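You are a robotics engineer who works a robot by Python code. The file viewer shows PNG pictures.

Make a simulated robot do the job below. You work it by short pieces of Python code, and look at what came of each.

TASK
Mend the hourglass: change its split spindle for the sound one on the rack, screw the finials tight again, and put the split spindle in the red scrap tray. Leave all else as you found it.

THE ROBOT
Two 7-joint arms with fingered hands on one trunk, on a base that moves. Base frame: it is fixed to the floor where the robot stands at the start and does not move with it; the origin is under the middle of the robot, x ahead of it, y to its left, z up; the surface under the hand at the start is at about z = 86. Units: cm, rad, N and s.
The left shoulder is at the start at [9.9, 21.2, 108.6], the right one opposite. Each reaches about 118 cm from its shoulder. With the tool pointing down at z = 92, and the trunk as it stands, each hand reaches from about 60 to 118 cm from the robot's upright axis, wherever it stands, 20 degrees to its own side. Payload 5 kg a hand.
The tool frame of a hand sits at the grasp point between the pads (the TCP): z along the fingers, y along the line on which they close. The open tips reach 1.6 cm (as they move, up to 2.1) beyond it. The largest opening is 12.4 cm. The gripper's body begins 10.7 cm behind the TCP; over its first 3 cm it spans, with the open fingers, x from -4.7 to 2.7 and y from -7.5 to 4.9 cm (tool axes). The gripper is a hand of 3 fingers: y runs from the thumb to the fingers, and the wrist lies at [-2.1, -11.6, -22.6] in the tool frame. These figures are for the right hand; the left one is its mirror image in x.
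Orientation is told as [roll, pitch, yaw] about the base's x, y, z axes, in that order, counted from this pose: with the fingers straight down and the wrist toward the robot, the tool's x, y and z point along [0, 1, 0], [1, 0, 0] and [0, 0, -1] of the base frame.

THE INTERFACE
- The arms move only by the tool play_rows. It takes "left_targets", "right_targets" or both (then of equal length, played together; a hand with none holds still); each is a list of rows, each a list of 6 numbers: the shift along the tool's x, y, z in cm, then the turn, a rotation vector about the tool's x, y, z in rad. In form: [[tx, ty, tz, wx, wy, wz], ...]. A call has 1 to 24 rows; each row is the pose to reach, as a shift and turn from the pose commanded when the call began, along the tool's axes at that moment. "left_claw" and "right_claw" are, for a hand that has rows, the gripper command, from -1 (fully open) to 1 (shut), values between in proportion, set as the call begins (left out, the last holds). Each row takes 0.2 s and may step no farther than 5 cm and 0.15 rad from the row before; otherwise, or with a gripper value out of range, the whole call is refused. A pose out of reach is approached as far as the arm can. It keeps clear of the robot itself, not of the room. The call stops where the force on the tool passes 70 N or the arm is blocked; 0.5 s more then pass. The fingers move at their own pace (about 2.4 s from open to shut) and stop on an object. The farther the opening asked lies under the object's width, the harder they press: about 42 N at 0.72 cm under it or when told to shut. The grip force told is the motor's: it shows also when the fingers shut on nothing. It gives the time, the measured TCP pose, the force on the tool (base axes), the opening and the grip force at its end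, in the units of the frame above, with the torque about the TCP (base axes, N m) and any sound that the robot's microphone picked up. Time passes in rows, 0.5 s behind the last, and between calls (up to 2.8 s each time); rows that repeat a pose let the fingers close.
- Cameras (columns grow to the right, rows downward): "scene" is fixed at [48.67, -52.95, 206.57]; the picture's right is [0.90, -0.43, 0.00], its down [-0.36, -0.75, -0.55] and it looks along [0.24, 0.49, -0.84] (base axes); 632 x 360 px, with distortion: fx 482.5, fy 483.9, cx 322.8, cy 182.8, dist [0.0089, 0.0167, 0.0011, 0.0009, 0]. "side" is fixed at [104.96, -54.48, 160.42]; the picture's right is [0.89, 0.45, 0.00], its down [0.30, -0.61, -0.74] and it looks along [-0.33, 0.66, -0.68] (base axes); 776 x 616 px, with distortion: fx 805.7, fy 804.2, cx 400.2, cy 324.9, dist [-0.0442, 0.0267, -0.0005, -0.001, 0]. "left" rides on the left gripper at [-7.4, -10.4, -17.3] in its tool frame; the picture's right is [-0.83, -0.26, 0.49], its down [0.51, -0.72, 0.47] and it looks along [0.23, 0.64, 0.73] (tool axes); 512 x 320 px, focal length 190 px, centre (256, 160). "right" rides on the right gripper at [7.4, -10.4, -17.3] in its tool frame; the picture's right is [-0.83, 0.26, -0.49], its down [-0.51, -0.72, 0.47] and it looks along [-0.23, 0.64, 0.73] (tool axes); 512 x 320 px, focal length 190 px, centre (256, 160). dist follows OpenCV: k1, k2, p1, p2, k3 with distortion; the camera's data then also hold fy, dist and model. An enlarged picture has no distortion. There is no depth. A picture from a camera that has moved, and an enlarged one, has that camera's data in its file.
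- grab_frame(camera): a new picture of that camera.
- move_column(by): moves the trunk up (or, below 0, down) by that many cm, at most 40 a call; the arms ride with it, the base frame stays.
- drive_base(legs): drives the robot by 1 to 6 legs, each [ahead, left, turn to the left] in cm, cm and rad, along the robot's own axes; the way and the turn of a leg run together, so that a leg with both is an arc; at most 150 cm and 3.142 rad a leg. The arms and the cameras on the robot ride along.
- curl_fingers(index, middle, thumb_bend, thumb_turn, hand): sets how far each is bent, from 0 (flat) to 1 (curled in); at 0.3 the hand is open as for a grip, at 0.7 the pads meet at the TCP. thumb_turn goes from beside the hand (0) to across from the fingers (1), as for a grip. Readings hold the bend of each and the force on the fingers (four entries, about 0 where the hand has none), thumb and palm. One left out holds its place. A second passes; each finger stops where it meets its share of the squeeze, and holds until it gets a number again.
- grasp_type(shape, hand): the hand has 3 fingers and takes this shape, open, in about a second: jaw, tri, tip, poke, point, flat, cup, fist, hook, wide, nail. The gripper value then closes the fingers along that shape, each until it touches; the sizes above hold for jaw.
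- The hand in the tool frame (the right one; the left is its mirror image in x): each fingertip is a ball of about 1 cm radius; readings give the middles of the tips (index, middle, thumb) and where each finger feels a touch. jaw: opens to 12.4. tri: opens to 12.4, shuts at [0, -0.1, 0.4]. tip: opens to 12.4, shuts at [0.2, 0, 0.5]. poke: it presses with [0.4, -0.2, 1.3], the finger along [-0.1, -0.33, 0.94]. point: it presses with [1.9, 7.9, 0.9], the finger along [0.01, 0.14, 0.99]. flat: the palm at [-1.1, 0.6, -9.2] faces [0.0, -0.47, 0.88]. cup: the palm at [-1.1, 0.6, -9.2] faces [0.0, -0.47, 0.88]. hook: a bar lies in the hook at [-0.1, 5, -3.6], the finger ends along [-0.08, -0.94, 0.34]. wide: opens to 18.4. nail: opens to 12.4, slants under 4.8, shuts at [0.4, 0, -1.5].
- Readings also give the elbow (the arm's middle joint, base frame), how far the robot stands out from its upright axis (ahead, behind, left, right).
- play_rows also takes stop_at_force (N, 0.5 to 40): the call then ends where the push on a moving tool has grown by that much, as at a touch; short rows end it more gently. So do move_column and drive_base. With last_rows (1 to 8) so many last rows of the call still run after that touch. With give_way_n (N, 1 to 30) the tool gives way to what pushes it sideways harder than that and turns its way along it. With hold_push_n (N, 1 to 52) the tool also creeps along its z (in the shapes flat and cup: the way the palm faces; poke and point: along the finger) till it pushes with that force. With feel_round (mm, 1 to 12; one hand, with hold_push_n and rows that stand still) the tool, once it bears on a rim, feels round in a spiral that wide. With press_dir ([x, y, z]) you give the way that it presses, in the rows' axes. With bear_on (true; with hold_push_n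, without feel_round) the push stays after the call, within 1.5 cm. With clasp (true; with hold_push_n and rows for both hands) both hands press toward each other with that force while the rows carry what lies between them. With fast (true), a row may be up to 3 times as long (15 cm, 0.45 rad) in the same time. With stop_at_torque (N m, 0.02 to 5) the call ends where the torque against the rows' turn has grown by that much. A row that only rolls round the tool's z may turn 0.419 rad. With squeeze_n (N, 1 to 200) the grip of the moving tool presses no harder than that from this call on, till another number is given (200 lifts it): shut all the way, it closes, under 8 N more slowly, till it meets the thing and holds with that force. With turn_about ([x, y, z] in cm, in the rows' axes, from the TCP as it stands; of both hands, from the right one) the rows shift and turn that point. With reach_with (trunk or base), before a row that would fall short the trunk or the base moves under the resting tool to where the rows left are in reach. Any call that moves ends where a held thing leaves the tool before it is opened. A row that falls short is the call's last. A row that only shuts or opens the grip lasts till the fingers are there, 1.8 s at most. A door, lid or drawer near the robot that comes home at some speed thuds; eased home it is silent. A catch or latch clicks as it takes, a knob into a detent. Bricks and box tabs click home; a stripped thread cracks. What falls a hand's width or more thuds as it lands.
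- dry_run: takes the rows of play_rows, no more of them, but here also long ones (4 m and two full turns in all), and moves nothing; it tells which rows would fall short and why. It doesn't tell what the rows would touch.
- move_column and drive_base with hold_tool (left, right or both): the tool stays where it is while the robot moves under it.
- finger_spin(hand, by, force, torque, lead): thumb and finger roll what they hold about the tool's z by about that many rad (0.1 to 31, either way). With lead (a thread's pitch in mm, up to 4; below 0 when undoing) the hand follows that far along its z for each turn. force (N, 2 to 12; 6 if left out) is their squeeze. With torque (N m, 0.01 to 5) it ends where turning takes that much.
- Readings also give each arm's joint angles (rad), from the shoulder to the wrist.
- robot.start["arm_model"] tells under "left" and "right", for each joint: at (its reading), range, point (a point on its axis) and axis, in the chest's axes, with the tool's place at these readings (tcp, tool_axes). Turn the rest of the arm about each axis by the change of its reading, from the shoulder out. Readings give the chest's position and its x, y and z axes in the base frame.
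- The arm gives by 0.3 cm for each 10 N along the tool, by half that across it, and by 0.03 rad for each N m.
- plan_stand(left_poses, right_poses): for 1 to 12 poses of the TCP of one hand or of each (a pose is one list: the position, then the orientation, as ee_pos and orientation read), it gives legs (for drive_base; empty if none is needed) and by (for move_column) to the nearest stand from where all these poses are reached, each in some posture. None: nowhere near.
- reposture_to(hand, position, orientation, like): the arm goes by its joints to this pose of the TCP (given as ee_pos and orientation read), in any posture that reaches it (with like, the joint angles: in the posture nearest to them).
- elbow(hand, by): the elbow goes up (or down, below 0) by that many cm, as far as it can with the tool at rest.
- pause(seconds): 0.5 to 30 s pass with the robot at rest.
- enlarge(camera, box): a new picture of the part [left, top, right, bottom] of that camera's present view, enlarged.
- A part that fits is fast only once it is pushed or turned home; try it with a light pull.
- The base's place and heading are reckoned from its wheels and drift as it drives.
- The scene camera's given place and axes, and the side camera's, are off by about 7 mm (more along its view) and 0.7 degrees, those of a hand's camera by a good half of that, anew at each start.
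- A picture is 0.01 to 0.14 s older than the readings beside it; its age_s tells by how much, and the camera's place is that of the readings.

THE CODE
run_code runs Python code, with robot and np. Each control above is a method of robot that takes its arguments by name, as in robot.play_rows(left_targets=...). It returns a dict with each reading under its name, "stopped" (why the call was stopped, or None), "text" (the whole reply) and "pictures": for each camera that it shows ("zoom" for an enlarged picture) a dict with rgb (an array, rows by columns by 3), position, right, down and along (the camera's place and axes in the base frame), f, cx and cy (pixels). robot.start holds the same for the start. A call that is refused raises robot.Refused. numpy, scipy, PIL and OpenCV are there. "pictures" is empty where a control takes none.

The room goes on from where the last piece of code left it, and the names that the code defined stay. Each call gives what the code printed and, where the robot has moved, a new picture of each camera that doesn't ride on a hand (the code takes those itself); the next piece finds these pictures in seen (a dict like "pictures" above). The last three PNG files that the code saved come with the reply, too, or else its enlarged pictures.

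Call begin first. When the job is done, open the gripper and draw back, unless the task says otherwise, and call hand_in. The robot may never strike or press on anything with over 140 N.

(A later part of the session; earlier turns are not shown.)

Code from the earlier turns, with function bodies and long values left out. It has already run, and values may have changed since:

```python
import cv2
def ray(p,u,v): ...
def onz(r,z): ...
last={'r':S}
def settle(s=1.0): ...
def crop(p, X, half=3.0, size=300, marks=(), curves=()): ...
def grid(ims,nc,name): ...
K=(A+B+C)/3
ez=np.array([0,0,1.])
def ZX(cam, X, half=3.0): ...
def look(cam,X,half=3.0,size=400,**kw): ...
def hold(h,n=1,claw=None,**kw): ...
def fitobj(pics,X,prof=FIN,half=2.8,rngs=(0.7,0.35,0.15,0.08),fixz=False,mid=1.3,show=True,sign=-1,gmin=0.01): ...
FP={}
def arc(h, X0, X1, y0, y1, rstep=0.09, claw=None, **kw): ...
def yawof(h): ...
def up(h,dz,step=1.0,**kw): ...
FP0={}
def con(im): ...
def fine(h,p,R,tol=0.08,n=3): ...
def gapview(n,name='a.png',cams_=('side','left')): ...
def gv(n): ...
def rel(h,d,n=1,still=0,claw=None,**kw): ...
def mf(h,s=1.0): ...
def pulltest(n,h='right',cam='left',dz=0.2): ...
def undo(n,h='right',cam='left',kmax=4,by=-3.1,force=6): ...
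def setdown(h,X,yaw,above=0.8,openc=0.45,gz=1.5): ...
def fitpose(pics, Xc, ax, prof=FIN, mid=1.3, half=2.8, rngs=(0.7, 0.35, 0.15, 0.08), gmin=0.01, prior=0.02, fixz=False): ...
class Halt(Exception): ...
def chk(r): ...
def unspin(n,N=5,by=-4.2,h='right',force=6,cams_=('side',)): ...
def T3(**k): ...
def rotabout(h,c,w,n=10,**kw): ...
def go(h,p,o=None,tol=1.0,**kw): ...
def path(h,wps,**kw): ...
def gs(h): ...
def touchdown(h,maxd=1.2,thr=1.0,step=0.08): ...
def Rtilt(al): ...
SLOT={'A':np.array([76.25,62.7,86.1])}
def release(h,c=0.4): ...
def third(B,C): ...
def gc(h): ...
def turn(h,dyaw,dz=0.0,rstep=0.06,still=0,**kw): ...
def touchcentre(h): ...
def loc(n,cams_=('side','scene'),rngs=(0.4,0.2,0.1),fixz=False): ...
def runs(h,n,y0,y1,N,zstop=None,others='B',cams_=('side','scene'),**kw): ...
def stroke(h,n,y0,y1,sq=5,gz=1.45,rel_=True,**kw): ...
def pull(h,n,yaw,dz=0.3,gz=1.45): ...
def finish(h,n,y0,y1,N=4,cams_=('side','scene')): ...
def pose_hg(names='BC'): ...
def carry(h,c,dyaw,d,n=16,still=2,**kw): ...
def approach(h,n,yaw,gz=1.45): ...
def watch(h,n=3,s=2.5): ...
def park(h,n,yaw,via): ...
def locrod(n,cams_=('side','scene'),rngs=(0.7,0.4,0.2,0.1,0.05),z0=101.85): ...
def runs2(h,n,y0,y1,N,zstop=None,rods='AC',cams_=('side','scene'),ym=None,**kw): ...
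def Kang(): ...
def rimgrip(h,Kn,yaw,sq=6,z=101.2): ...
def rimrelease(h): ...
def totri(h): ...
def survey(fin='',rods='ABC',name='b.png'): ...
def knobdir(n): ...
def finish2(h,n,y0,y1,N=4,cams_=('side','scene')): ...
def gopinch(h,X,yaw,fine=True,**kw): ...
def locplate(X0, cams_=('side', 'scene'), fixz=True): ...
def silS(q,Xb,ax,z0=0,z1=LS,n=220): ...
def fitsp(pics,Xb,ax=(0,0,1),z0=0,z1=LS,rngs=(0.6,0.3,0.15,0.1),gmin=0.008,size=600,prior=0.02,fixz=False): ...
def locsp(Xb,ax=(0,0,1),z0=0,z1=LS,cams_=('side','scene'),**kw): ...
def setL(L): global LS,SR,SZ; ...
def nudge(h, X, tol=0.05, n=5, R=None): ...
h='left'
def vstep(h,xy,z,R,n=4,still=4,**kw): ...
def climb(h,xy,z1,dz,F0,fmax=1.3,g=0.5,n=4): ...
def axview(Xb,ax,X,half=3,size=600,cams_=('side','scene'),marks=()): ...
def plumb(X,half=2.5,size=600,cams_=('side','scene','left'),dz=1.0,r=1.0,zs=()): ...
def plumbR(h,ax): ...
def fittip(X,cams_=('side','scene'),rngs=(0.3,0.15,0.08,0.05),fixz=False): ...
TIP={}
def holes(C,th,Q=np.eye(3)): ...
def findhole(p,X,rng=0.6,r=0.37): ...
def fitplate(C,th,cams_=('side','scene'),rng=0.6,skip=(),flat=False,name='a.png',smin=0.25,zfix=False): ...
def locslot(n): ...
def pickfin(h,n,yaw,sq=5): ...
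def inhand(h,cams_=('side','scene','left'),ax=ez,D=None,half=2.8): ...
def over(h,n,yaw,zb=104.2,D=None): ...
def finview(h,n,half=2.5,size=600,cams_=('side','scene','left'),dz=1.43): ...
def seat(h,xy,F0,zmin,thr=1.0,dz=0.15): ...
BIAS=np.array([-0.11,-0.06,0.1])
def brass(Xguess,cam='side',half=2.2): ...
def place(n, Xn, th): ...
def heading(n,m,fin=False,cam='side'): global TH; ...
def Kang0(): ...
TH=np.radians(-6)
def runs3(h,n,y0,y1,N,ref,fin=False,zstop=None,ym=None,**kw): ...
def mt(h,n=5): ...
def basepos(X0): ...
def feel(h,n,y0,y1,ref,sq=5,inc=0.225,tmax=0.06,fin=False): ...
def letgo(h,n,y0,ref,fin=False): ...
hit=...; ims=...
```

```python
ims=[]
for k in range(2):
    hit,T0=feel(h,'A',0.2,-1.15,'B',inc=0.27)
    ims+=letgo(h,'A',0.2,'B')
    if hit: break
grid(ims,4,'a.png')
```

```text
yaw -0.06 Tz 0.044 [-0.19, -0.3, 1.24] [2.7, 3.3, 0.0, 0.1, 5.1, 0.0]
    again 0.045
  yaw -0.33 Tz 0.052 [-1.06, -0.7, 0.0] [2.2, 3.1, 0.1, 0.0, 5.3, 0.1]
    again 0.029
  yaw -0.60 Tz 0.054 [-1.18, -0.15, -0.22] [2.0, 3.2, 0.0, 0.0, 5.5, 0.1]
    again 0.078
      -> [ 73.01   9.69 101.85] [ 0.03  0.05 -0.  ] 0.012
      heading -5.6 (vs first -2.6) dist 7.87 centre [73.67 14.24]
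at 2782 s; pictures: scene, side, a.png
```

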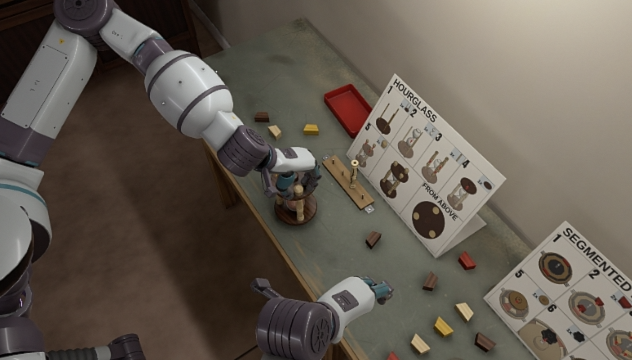

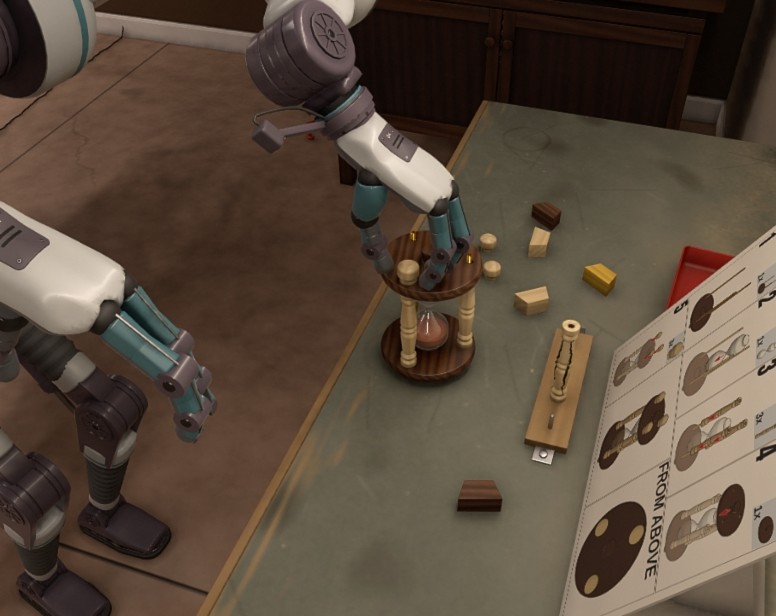

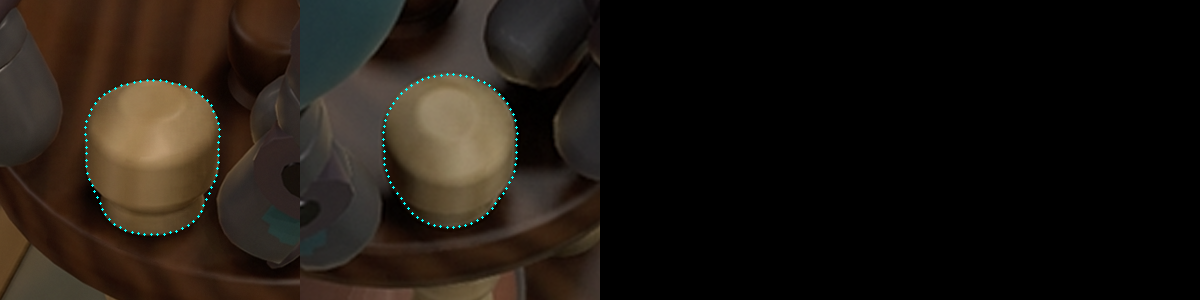

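```python
up(h,3,step=0.8); up(h,6,step=2); go(h,[74,30,112],[0,0,-0.2],step=3)
def tips3(ns):
    IM=[]
    for n in ns:
        TIP[n],e,ims=fittip(np.r_[FP[n][:2],102.8],rngs=(0.4,0.3,0.15,0.08,0.05)); print(n,TIP[n],round(e,3)); IM+=ims; FP[n][:2]=TIP[n][:2]
    return IM
IM=tips3('BC')
X,ims=locslot('C'); SLOT['C']=X; grid(IM+ims,6,'b.png')
pickfin(h,'C',-0.2)
over(h,'C',-0.2,zb=104.2,D=np.array([0.1,-0.05,0]))
grid(finview(h,'C',dz=1.6),3,'a.png')
```

```text
B [ 69.99  17.11 102.81] 0.012
C [ 77.89  16.   102.83] 0.013
C [75.06 33.06 86.16] 0.012
[ 0.03 -0.03  0.02]
  w 1.67 [[-1.23, 1.83, 0.52], [1.2, 1.46, 0.43], [0.09, -2.09, 0.26]] [[-0.83, 1.14, 0.43], [0.7, 0.83, 0.45], [0.01, -1.21, 0.38]] [2.6, 0.6, 0.1, 0.0, 3.1, 0.0] [-0.23  0.03]
  w 1.71 [[-1.18, 1.78, 0.43], [1.2, 1.46, 0.43], [0.01, -2.08, 0.36]] [[-0.91, 1.12, 0.45], [0.72, 0.86, 0.42], [-0.07, -1.22, 0.27]] [3.1, 0.5, 0.0, 0.1, 3.1, 0.0] [-0.22  0.05]
  w 1.42 [[-1.22, 1.71, 0.54], [1.2, 1.5, 0.45], [0.12, -2.18, 0.41]] [[-0.77, 1.03, 0.5], [0.75, 0.77, 0.56], [0.02, -1.21, 0.38]] [2.9, 0.8, 0.1, 0.0, 3.2, 0.0] [-0.16 -0.01]
[ 77.93  15.86 105.7 ]
  grip 1.76 [[-1.22, 1.67, 0.53], [1.22, 1.47, 0.43], [0.1, -2.11, 0.29]] [3.2, 1.1, 0.1, 0.1, 3.8, 0.0]
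at 2819 s; pictures: scene, side, b.png, a.png
```

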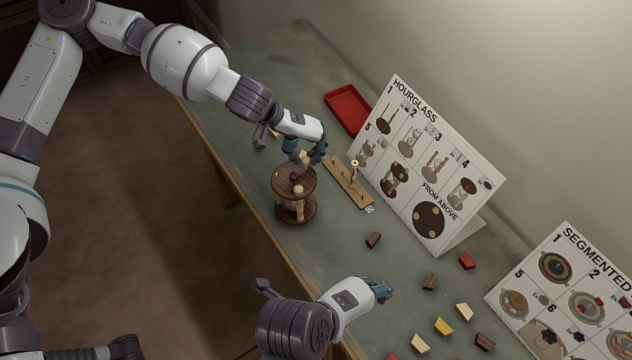

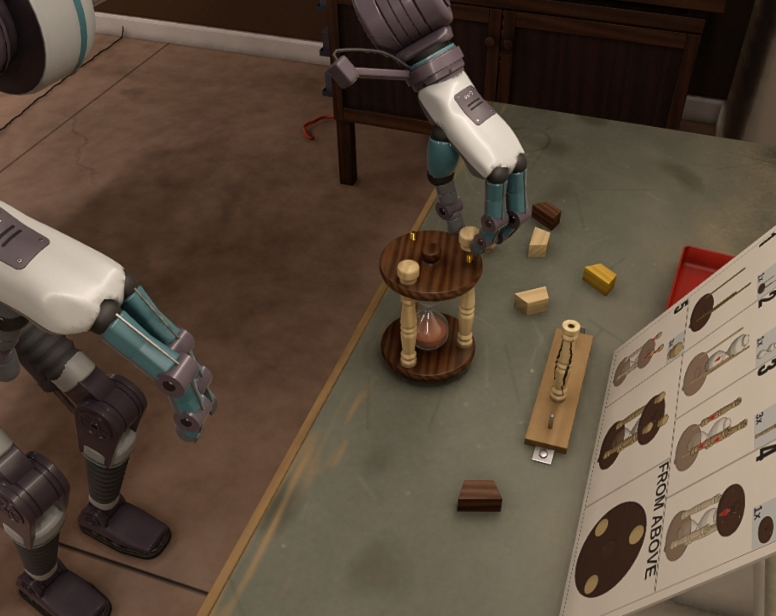

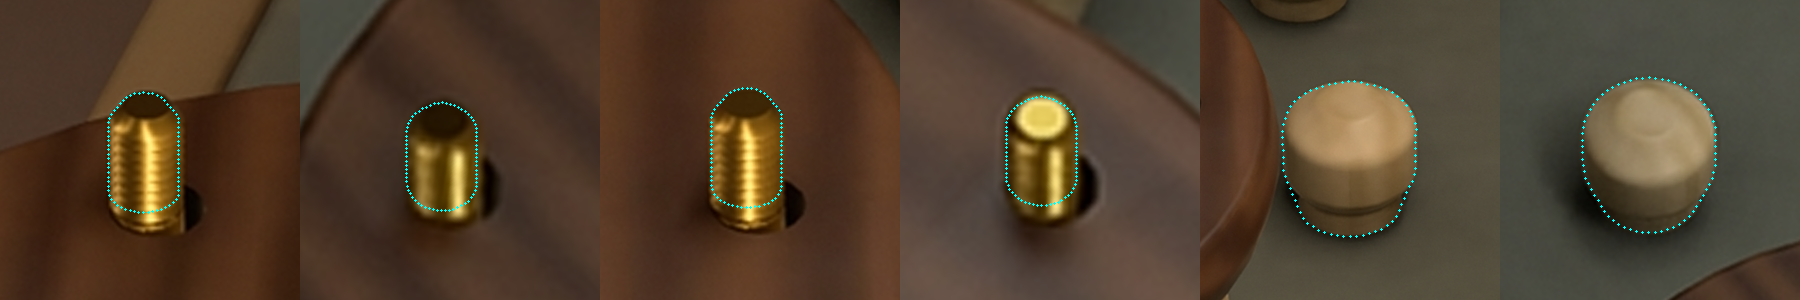

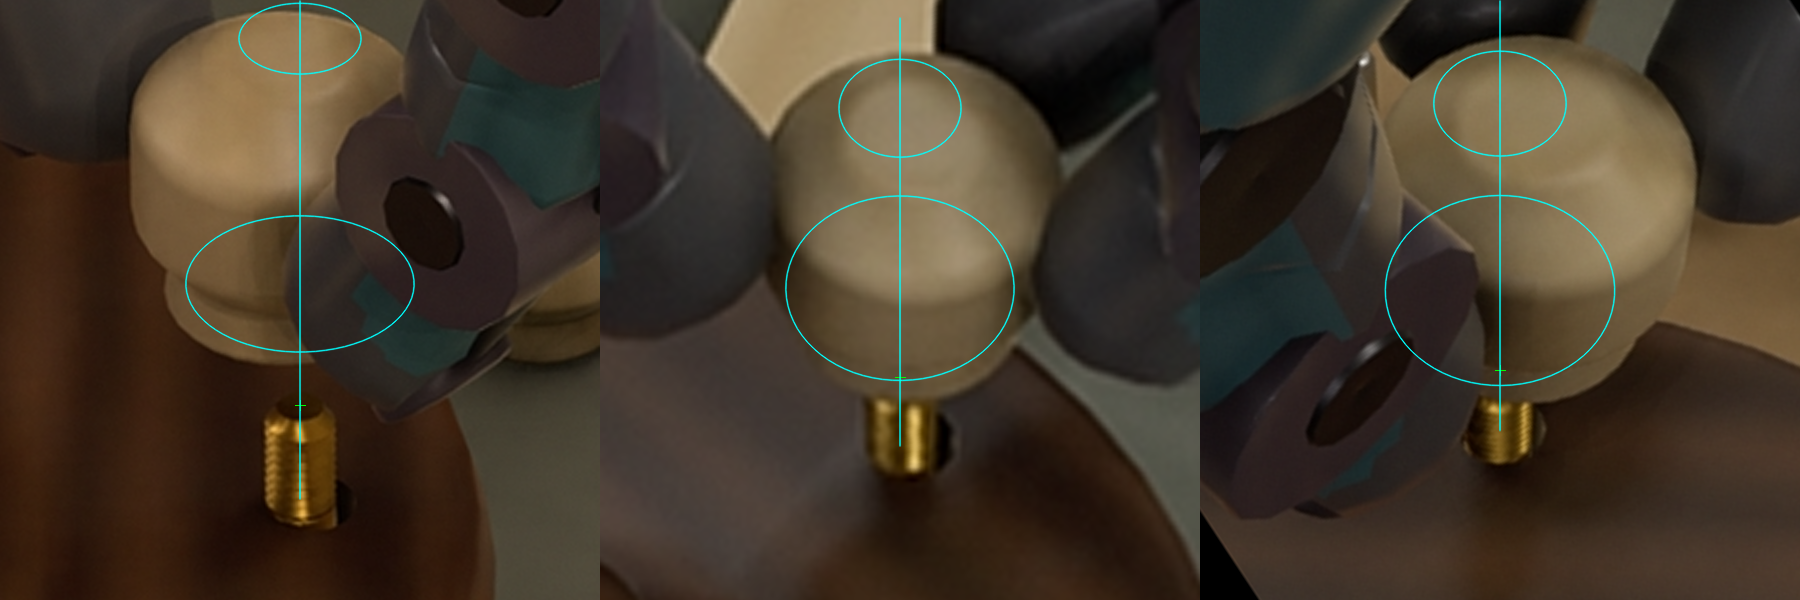

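```python
print(nudge(h,gc(h)+[0.04,0.36,-0.75],tol=0.05,n=6)); print(gc(h)); gs(h)
grid(finview(h,'C',dz=1.5),3,'a.png')
```

```text
[ 0.03 -0.13 -0.01]
[ 77.94  16.35 104.96]
  grip 1.76 [[-1.22, 1.67, 0.53], [1.22, 1.47, 0.43], [0.1, -2.11, 0.29]] [3.1, 1.1, 0.0, 0.1, 3.8, 0.0]
at 2824 s; pictures: scene, side, a.png
```

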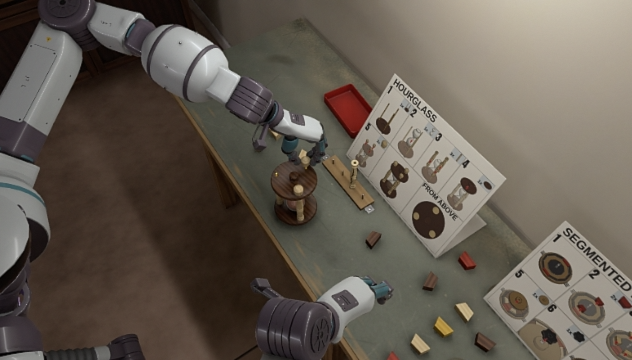

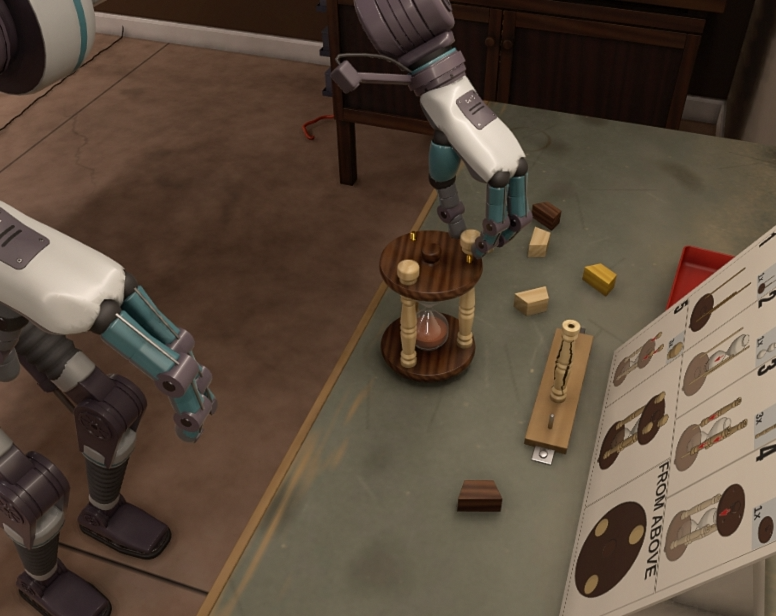

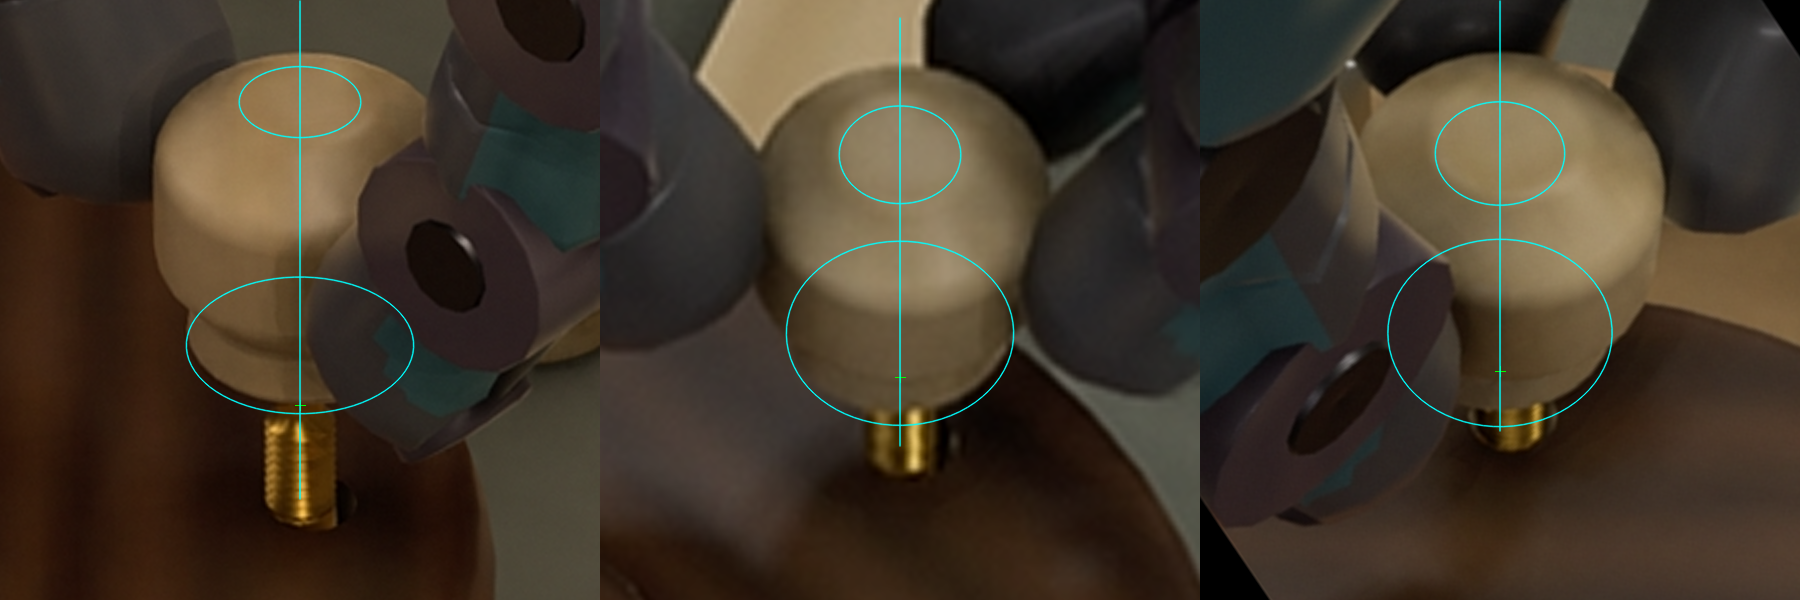

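```python
F0=mf(h,1.5); xy=np.array([77.94,16.28])
f=seat(h,xy,F0,103.4,thr=1.2,dz=0.13)
grid(finview(h,'C',dz=1.45),3,'a.png')
```

```text
[ 78.01  16.23 104.89] [-0.47 -0.38 -0.04] [3.2, 1.1, 0.1, 0.0, 3.8, 0.1]
[ 77.95  16.26 104.82] [-0.29 -0.2   0.01] [3.0, 1.1, 0.1, 0.1, 3.8, 0.1]
[ 77.99  16.11 104.76] [-0.23 -0.36 -0.07] [3.1, 1.1, 0.0, 0.0, 3.8, 0.0]
[ 77.89  16.26 104.56] [-0.27 -0.44  0.55] [4.2, 0.9, 0.1, 0.0, 4.5, 0.0]
[ 77.86  16.35 104.3 ] [-0.04 -0.25 -0.1 ] [2.8, 0.5, 0.0, 0.0, 3.1, 0.0]
[ 77.96  16.37 104.26] [-0.26 -0.36  0.41] [2.8, 0.5, 0.0, 0.0, 3.1, 0.1]
[ 77.97  16.08 104.09] [-0.13 -0.13 -0.03] [2.8, 0.4, 0.0, 0.0, 2.9, 0.1]
[ 78.02  16.31 103.96] [ 0.02 -0.41 -0.04] [2.4, 0.5, 0.1, 0.0, 2.7, 0.0]
[ 77.82  16.28 103.75] [ 0.15 -0.68 -0.05] [2.6, 0.4, 0.0, 0.1, 2.5, 0.0]
[ 77.8   16.26 103.71] [ 0.   -1.05  1.66] [3.1, 0.6, 0.0, 0.0, 3.1, 0.0]
at 2841 s; pictures: scene, side, a.png
```

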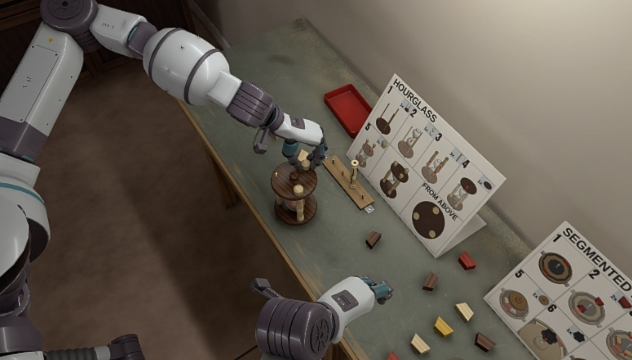

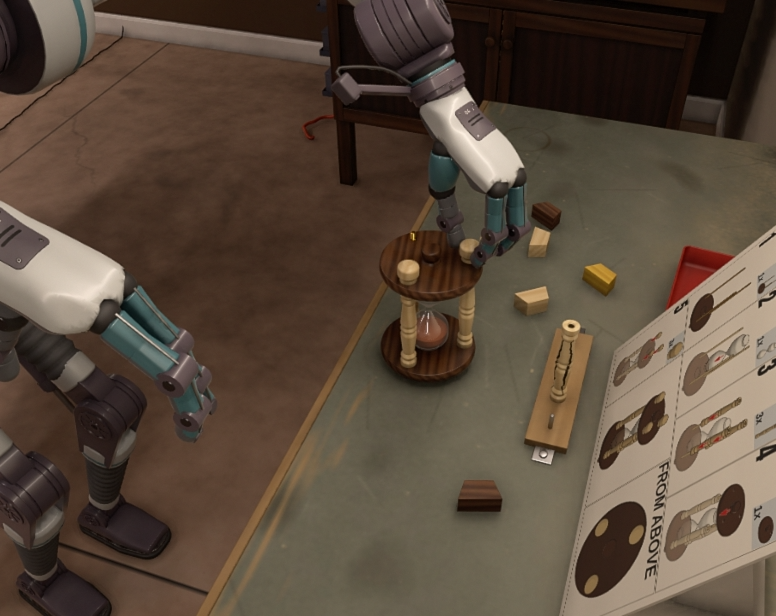

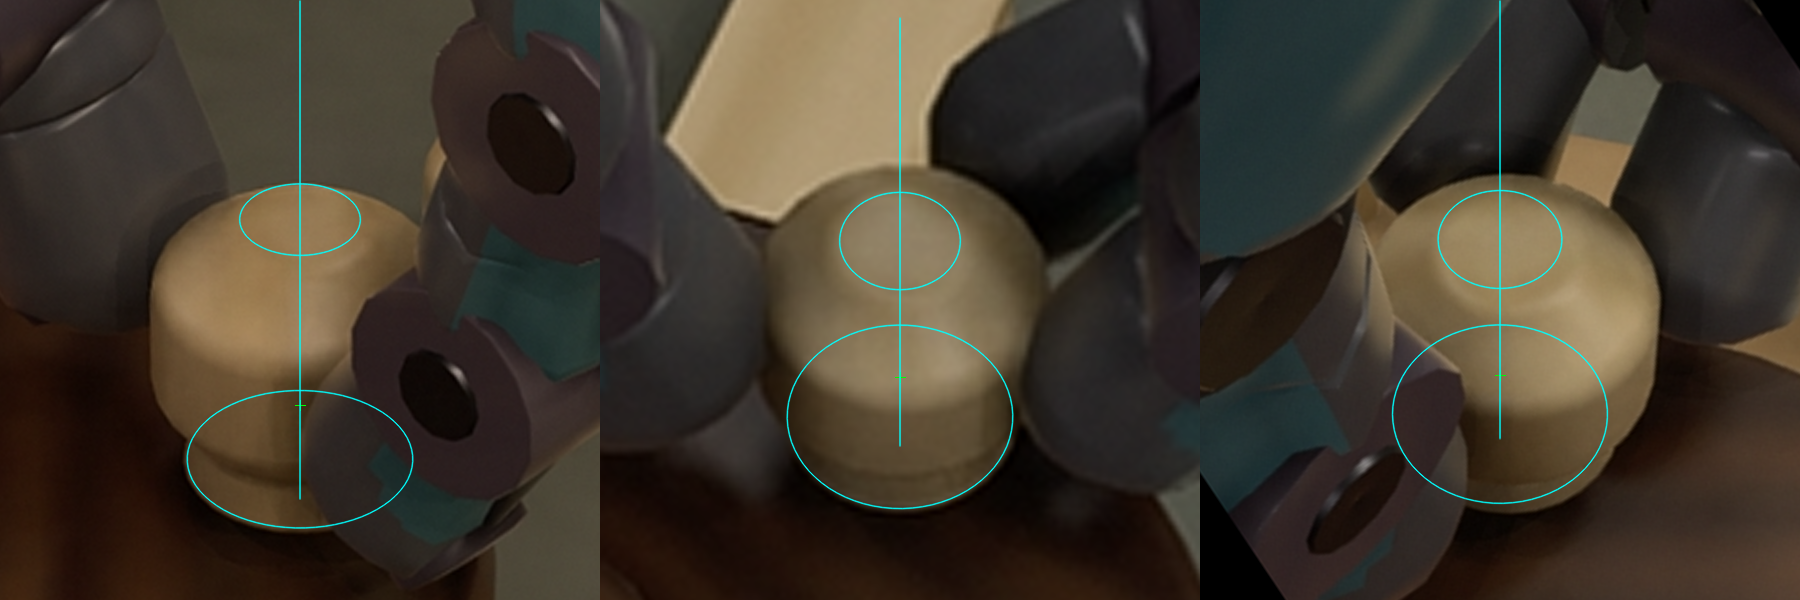

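```python
def firststroke(h,n,dy):
    for k in range(3):
        r=turn(h,dy/3,dz=-0.015,still=4); print('yaw %.2f'%yawof(h),gc(h),np.array(r[h+'_mean force'])-F0,r[h+'_ft_torque'],r[h+'_finger forces'])
    f0=mf(h,0.8)-F0; rel(h,[0,0,0.2],2,2); f1=mf(h,1)-F0; print(f0,f1,gc(h))
    if f1[2]>-0.8:
        rel(h,[0,0,0.12],2,2); f1=mf(h,1)-F0; print(f1,gc(h)); rel(h,[0,0,-0.12],2,2)
    rel(h,[0,0,-0.17],2,2); print(mf(h)-F0)
    return f1[2]<-0.8
took=firststroke(h,'C',-1.05); print(took)
FP['C'][2]=102.22; BIAS=np.array([-0.03,0.17,0.0])
ims=letgo(h,'C',-0.2,'B'); grid(ims,2,'a.png')
```

```text
yaw -0.54 [ 78.01  16.25 103.63] [-0.04 -1.24  0.63] [-0.01, 0.04, 0.01] [4.0, 1.3, 0.0, 0.1, 4.0, 0.0]
yaw -0.90 [ 78.01  16.3  103.61] [ 1.01 -0.04  1.65] [0.0, 0.02, 0.02] [3.6, 2.1, 0.0, 0.0, 4.5, 0.0]
yaw -1.25 [ 78.08  16.36 103.59] [ 0.72 -0.18  0.36] [0.0, -0.03, 0.0] [3.5, 1.6, 0.1, 0.1, 4.4, 0.0]
[0.39 0.12 0.27] [ 0.42 -0.52 -1.38] [ 77.97  16.3  103.61]
[ 0.82 -0.7   0.03]
True
      -> [ 77.91  16.31 102.24] [0.02 0.3  0.02] 0.013
      heading -2.2 (vs first 0.7) dist 7.88 centre [73.74 14.36]
at 2857 s; pictures: scene, side, a.png
```

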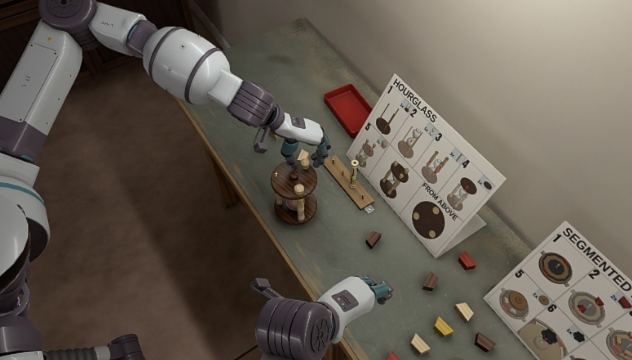

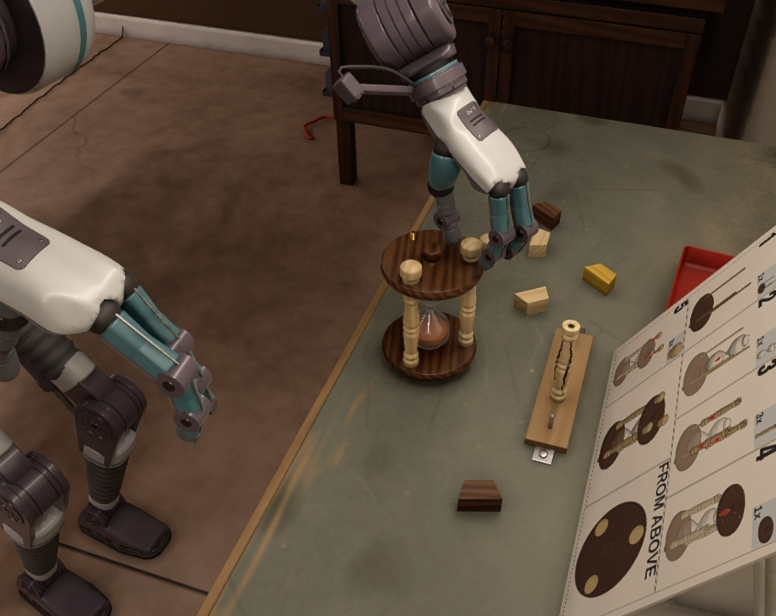

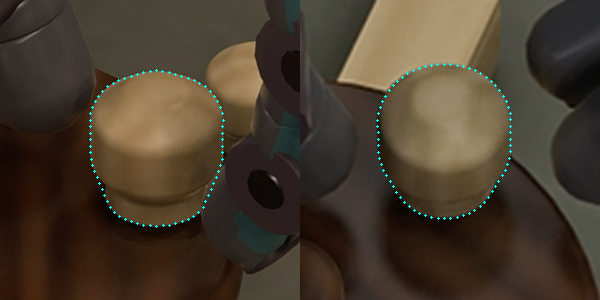

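```python
def runs4(h,n,y0,y1,N,ref,fin=False,zstop=None,ym=None,**kw):
    IM=[]; ym=y0 if ym is None else ym
    try:
        for k in range(N):
            a=float(np.clip(Kang0(),-0.35,0.35))
            r=stroke(h,n,y0+a,y1+a,**kw)
            if r['stopped']: print('   STOP',r['stopped'])
            Xg=FP[n]+1.45*ez+BIAS
            if abs(yawof(h)-ym-a)>0.03: chk(arc(h,Xg,Xg,yawof(h),ym+a,0.1))
            X,e,ims=loc(n); print('      ->',X,X-FP[n],round(e,3)); IM+=ims[:1]
            if e>0.035 or np.linalg.norm((X-FP[n])[:2])>0.5: raise Halt('check the finial')
            FP[n]=X; t0=TH; heading(n,ref,fin)
            if abs(TH-t0)>np.radians(4.5): print('the frame turned along'); break
            if zstop and X[2]<=zstop: break
    finally:
        if IM: grid(IM,6,'a.png')
runs4(h,'C',-0.2,-1.25,7,'B',zstop=101.9,sq=4.5,stop_at_torque=0.08)
```

```text
C start [-0.01 -0.07  0.04] end [ 0.02 -0.14  0.01] yaw -1.25 tc [-0.05 -0.19] [-0.02 -0.15] w 1.54 F [1.38, 0.7, 2.02] Tz 0.04
      -> [ 77.95  16.46 102.22] [ 0.04  0.15 -0.02] 0.015
      heading -1.4 (vs first 1.5) dist 7.87 centre [73.81 14.45]
C start [ 0.02  0.07 -0.05] end [-0.2   0.01  0.03] yaw -1.22 tc [-0.17  0.07] [-0.06  0.21] w 1.64 F [1.1, -0.44, 0.84] Tz 0.01
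      -> [ 77.97  16.59 102.2 ] [ 0.02  0.13 -0.02] 0.013
      heading -0.6 (vs first 2.3) dist 7.87 centre [73.86 14.53]
C start [-0.15  0.05  0.08] end [-0.15  0.02  0.1 ] yaw -1.21 tc [-0.17 -0.01] [-0.06 -0.04] w 1.5 F [0.45, 0.56, -0.04] Tz 0.01
      -> [ 77.98  16.82 102.18] [ 0.01  0.23 -0.02] 0.011
      heading 0.8 (vs first 3.7) dist 7.88 centre [73.92 14.66]
C start [ 0.1  -0.05 -0.24] end [ 0.09 -0.17 -0.02] yaw -1.18 tc [-0.11 -0.11] [-0.2  -0.05] w 1.85 F [0.53, 1.29, 1.07] Tz 0.04
      -> [ 78.05  16.99 102.19] [0.07 0.17 0.  ] 0.014
      heading 1.6 (vs first 4.6) dist 7.88 centre [74.03 14.77]
C start [-0.08  0.1  -0.19] end [ 0.03 -0.25 -0.01] yaw -1.17 tc [-0.15 -0.03] [-0.05 -0.08] w 1.62 F [0.36, 0.48, 0.26] Tz 0.02
      -> [ 78.14  17.04 102.17] [ 0.09  0.05 -0.02] 0.013
      heading 1.6 (vs first 4.5) dist 7.88 centre [74.12 14.82]
C start [ 0.01 -0.14  0.04] end [0.01 0.09 0.15] yaw -1.18 tc [-0.13 -0.05] [-0.03 -0.06] w 1.75 F [0.51, 0.49, 0.36] Tz 0.05
      -> [ 78.14  17.31 102.14] [-0.01  0.28 -0.03] 0.013
      heading 3.4 (vs first 6.3) dist 7.88 centre [74.18 14.97]
C start [-0.26  0.16  0.08] end [0.05 0.21 0.11] yaw -1.14 tc [-0.26  0.15] [-0.21  0.24] w 1.6 F [1.98, 0.2, 2.22] Tz 0.02
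      -> [ 78.15  17.4  102.13] [ 0.01  0.09 -0.01] 0.013
      heading 3.7 (vs first 6.6) dist 7.88 centre [74.2  15.03]
at 2948 s; pictures: scene, side, a.png
```

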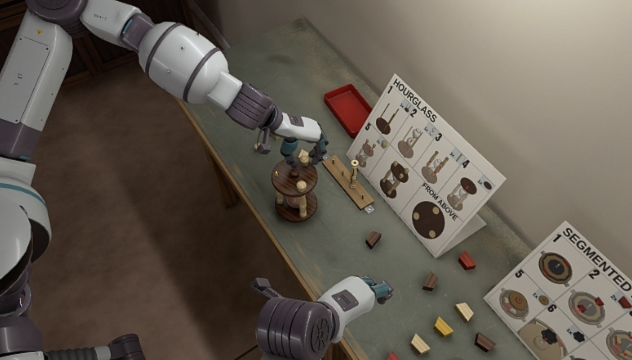

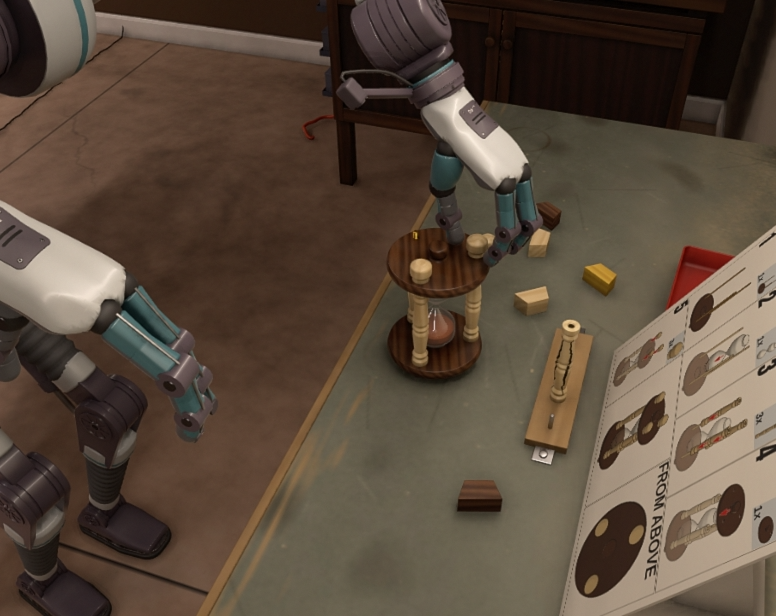

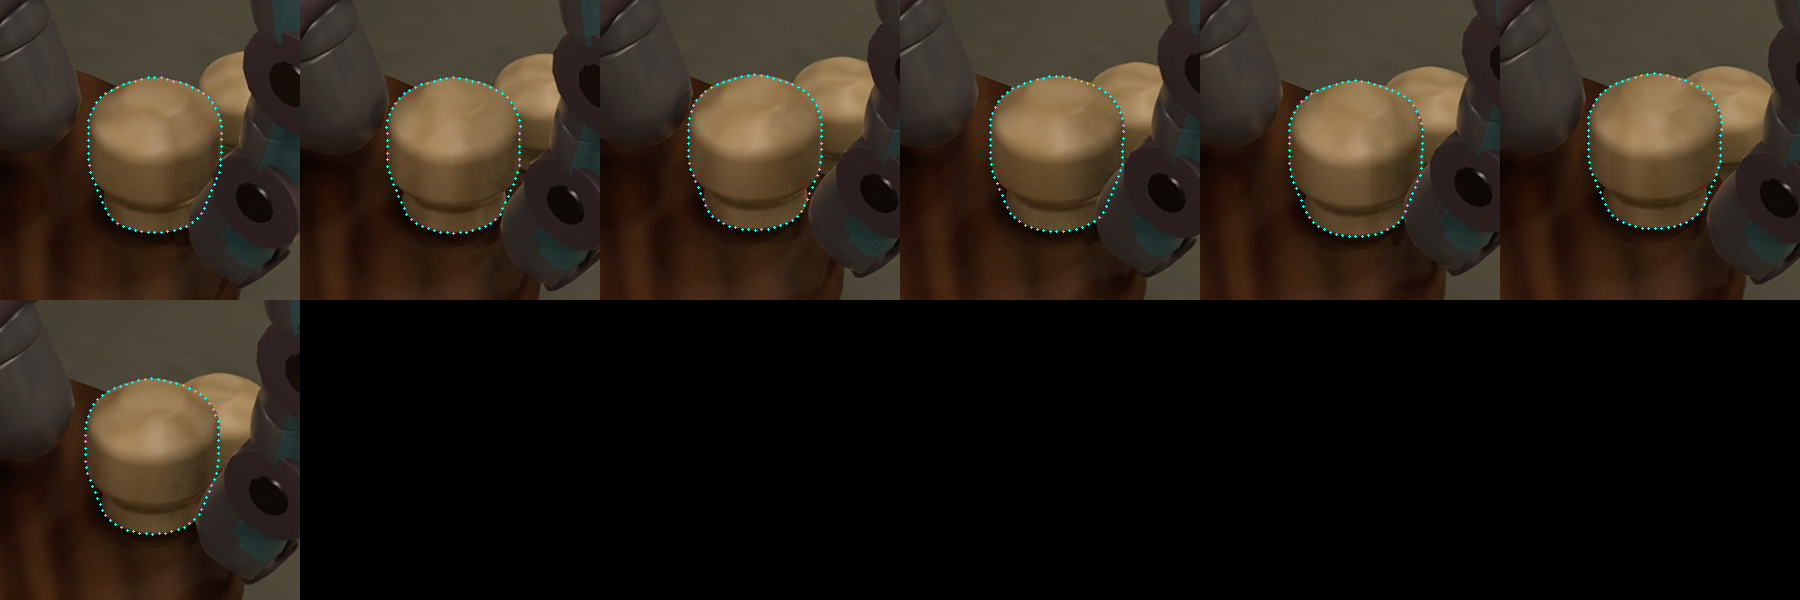

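```python
BIAS=np.array([0.03,0.03,0.0])
runs4(h,'C',-0.2,-1.28,8,'B',zstop=101.9,sq=4.5,stop_at_torque=0.08)
```

```text
C start [-0.01  0.01 -0.07] end [ 0.01 -0.   -0.09] yaw -1.16 tc [ 0.05 -0.08] [-0.07 -0.14] w 1.42 F [-0.83, 0.21, -0.22] Tz 0.02
      -> [ 78.17  17.55 102.12] [ 0.02  0.15 -0.01] 0.014
      heading 3.6 (vs first 6.5) dist 7.88 centre [74.22 15.19]
C start [-0.03 -0.   -0.01] end [0.02 0.03 0.02] yaw -1.17 tc [ 0.12 -0.13] [ 0.23 -0.19] w 1.37 F [-1.02, -0.11, 0.2] Tz 0.0
      -> [ 78.35  17.78 102.09] [ 0.18  0.23 -0.02] 0.014
      heading -3.0 (vs first -0.1) dist 7.87 centre [74.15 15.89]
the frame turned along
at 2974 s; pictures: scene, side, a.png
```

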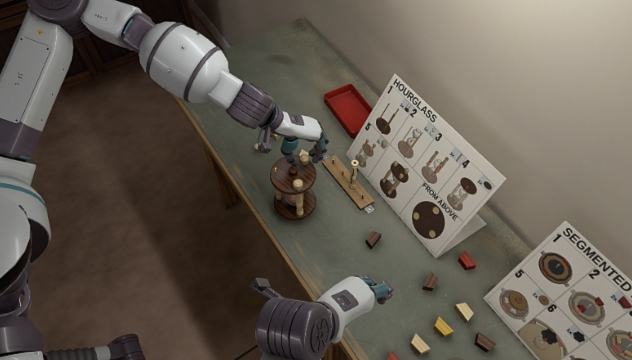

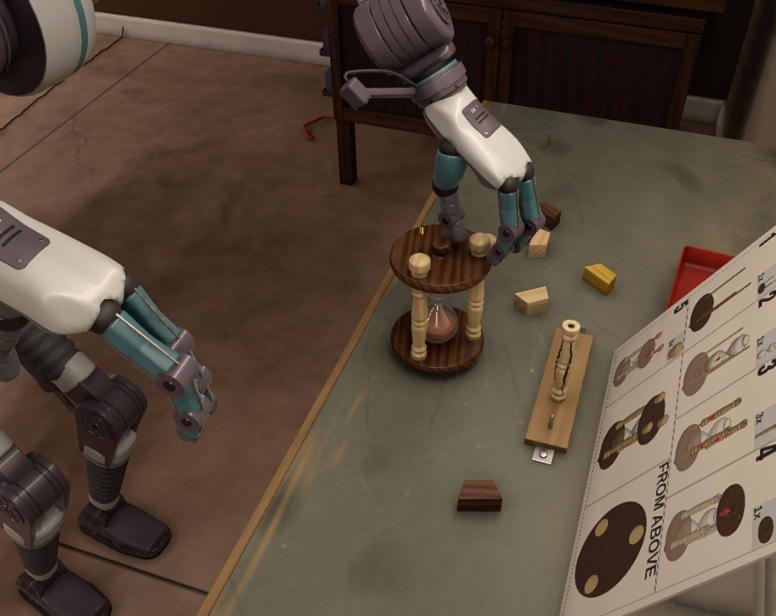

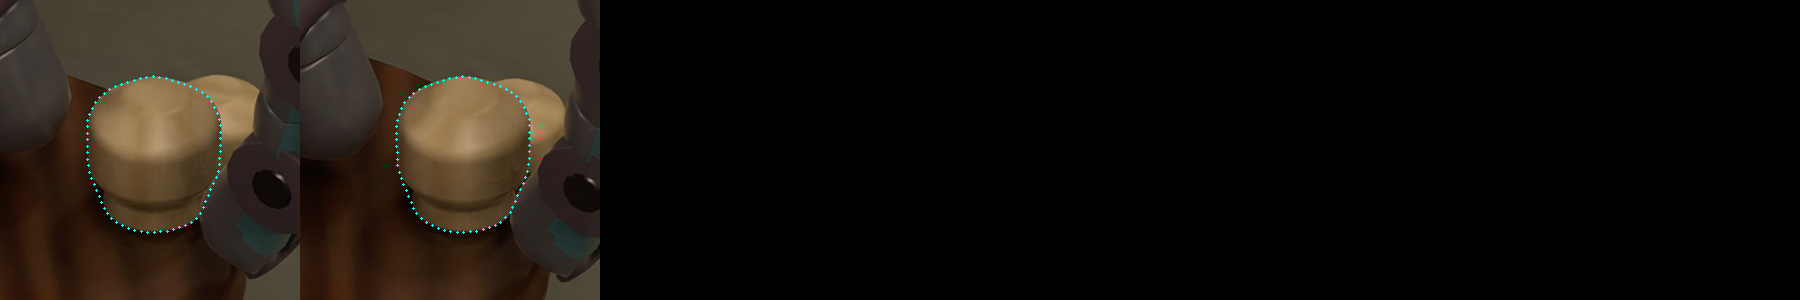

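```python
BIAS=np.array([-0.06,0.06,0.0])
runs4(h,'C',-0.2,-1.25,7,'B',zstop=101.9,sq=4.5,stop_at_torque=0.08)
```

```text
C start [-0.01  0.07 -0.09] end [-0.04  0.04 -0.01] yaw -1.25 tc [-0.06  0.03] [-0.05  0.02] w 1.29 F [1.36, 1.0, 2.63] Tz 0.05
      -> [ 78.44  17.77 102.08] [ 0.1  -0.01 -0.01] 0.015
      heading -3.4 (vs first -0.4) dist 7.86 centre [74.24 15.9 ]
C start [-0.13  0.15 -0.08] end [ 0.03  0.12 -0.13] yaw -1.25 tc [-0.01  0.12] [-0.16  0.08] w 1.86 F [0.87, 0.43, 0.63] Tz 0.02
      -> [ 78.48  17.71 102.08] [ 0.04 -0.06 -0.  ] 0.014
      heading -3.9 (vs first -0.9) dist 7.87 centre [74.26 15.88]
C start [-0.06 -0.02  0.01] end [ 0.1  -0.01 -0.08] yaw -1.26 tc [-0.02  0.06] [0.03 0.12] w 1.53 F [1.85, 0.21, 1.85] Tz 0.04
      -> [ 78.63  17.66 102.05] [ 0.15 -0.05 -0.03] 0.013
      heading -5.1 (vs first -2.2) dist 7.87 centre [74.37 15.92]
C start [ 0.07  0.06 -0.04] end [ 0.17  0.12 -0.09] yaw -1.29 tc [-0.02 -0.08] [-0.1  -0.02] w 1.65 F [0.3, -0.85, 1.29] Tz -0.01
      -> [ 78.66  17.77 102.05] [0.02 0.11 0.  ] 0.014
      heading -4.4 (vs first -1.4) dist 7.87 centre [74.42 15.98]
C start [ 0.07  0.1  -0.07] end [ 0.06  0.1  -0.05] yaw -1.27 tc [-0.16  0.  ] [-0.13  0.01] w 1.6 F [1.6, 0.16, 1.31] Tz 0.01
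      -> [ 78.71  17.85 102.03] [ 0.05  0.08 -0.02] 0.014
      heading -4.1 (vs first -1.2) dist 7.88 centre [74.48 16.04]
C start [ 0.05 -0.   -0.08] end [ 0.1  -0.04 -0.12] yaw -1.27 tc [-0.03 -0.04] [-0.02 -0.03] w 1.6 F [1.57, 0.74, 1.97] Tz -0.01
      -> [ 78.86  17.81 102.02] [ 0.15 -0.04 -0.01] 0.013
      heading -4.8 (vs first -1.9) dist 7.88 centre [74.61 16.05]
C start [ 0.06  0.15 -0.07] end [-0.06  0.18  0.21] yaw -1.28 tc [-0.15  0.12] [-0.14  0.22] w 1.62 F [1.39, 0.21, 1.15] Tz 0.05
      -> [ 78.99  17.85 102.01] [ 0.13  0.04 -0.01] 0.015
      heading -5.1 (vs first -2.1) dist 7.88 centre [74.73 16.11]
at 3063 s; pictures: scene, side, a.png
```

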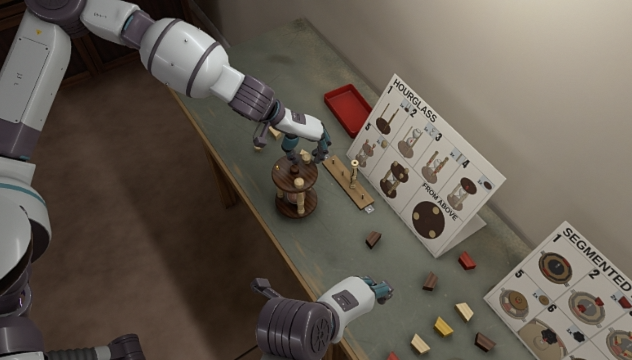

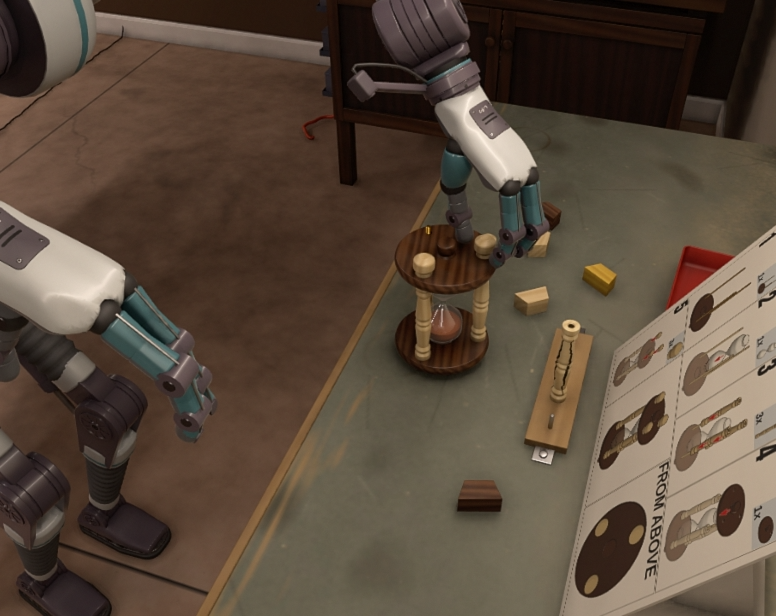

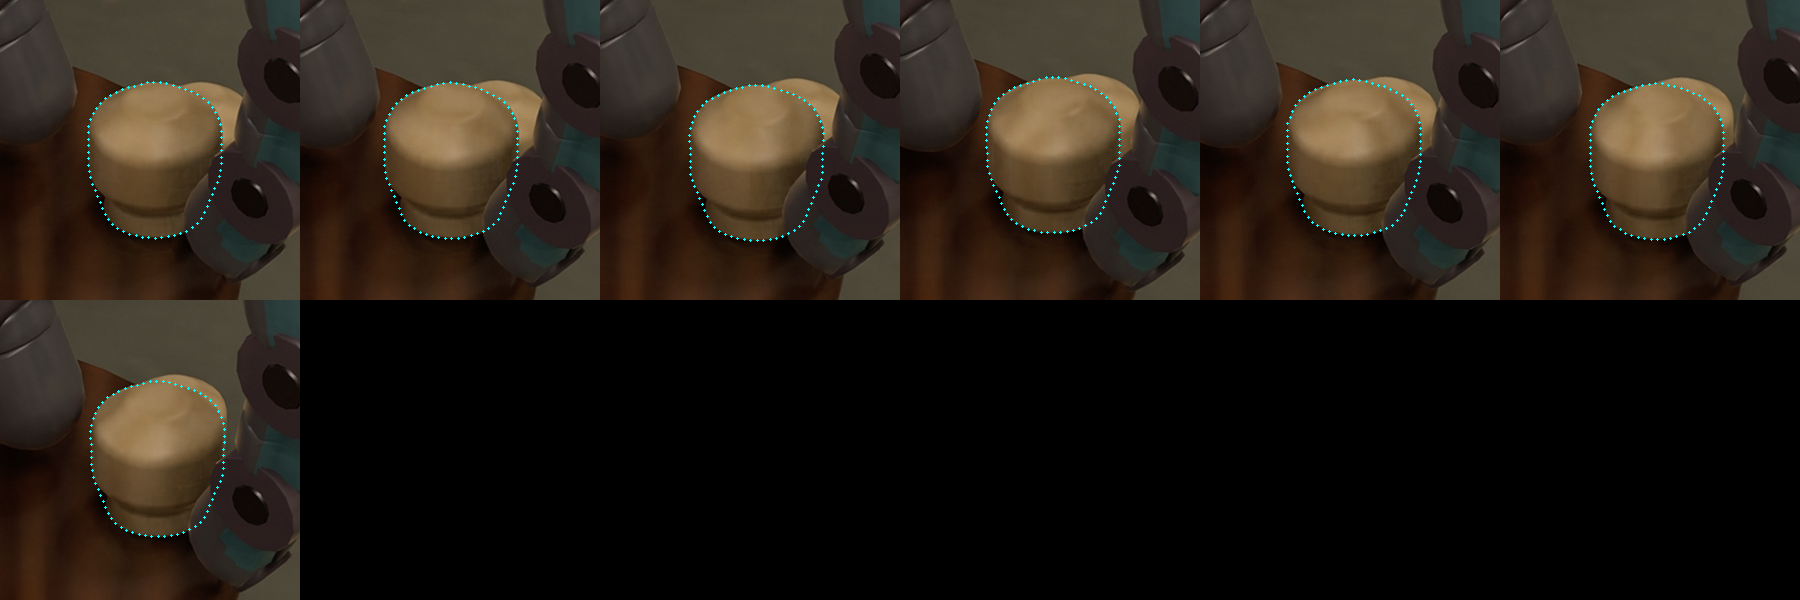

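```python
runs4(h,'C',-0.2,-1.25,7,'B',zstop=101.905,sq=4.5,stop_at_torque=0.08)
```

```text
C start [-0.01  0.11  0.01] end [-0.06 -0.06 -0.02] yaw -1.29 tc [-0.15  0.06] [-0.04  0.11] w 1.71 F [1.44, -0.25, 0.99] Tz 0.02
      -> [ 79.13  17.88 101.99] [ 0.14  0.02 -0.02] 0.014
      heading -5.3 (vs first -2.4) dist 7.89 centre [74.86 16.15]
C start [-0.08  0.    0.01] end [-0.08 -0.05  0.01] yaw -1.28 tc [-0.01  0.09] [0.1  0.11] w 1.52 F [1.79, 0.19, 2.52] Tz 0.0
      -> [ 79.2   17.81 101.98] [ 0.07 -0.07 -0.01] 0.012
      heading -6.1 (vs first -3.1) dist 7.88 centre [74.92 16.14]
C start [-0.04 -0.1   0.13] end [0.11 0.08 0.03] yaw -1.31 tc [-0.05  0.17] [0.05 0.16] w 1.69 F [0.57, -0.29, 0.13] Tz 0.06
      -> [ 79.44  17.77 101.95] [ 0.23 -0.04 -0.02] 0.016
      heading -8.5 (vs first -5.5) dist 7.88 centre [75.08 16.29]
C start [-0.15 -0.03 -0.04] end [-0.08  0.13 -0.  ] yaw -1.35 tc [0.03 0.15] [0.14 0.16] w 1.56 F [0.97, 0.81, 1.99] Tz 0.02
      -> [ 79.72  17.66 101.96] [ 0.28 -0.11  0.  ] 0.015
      heading -10.3 (vs first -7.3) dist 7.88 centre [75.32 16.32]
C start [0.04 0.09 0.02] end [-0.07  0.01  0.14] yaw -1.38 tc [-0.14 -0.06] [ 0.02 -0.12] w 1.32 F [0.86, 0.47, 0.15] Tz 0.01
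      -> [ 79.76  17.87 101.93] [ 0.04  0.21 -0.02] 0.013
      heading -9.0 (vs first -6.1) dist 7.88 centre [75.39 16.43]
C start [ 0.03  0.16 -0.18] end [ 0.16  0.04 -0.03] yaw -1.36 tc [-0.03  0.06] [ 0.01 -0.03] w 1.71 F [0.51, 0.22, 0.47] Tz 0.02
      -> [ 79.9   17.97 101.92] [ 0.14  0.1  -0.01] 0.013
      heading -8.7 (vs first -5.7) dist 7.89 centre [75.54 16.5 ]
C start [-0.02 -0.01 -0.04] end [-0.01 -0.05 -0.06] yaw -1.35 tc [0.05 0.05] [0.15 0.09] w 1.52 F [0.19, 0.46, 0.75] Tz 0.03
      -> [ 80.05  17.98 101.9 ] [ 0.15  0.01 -0.02] 0.013
      heading -11.8 (vs first -8.9) dist 7.88 centre [75.62 16.75]
at 3153 s; pictures: scene, side, a.png
```

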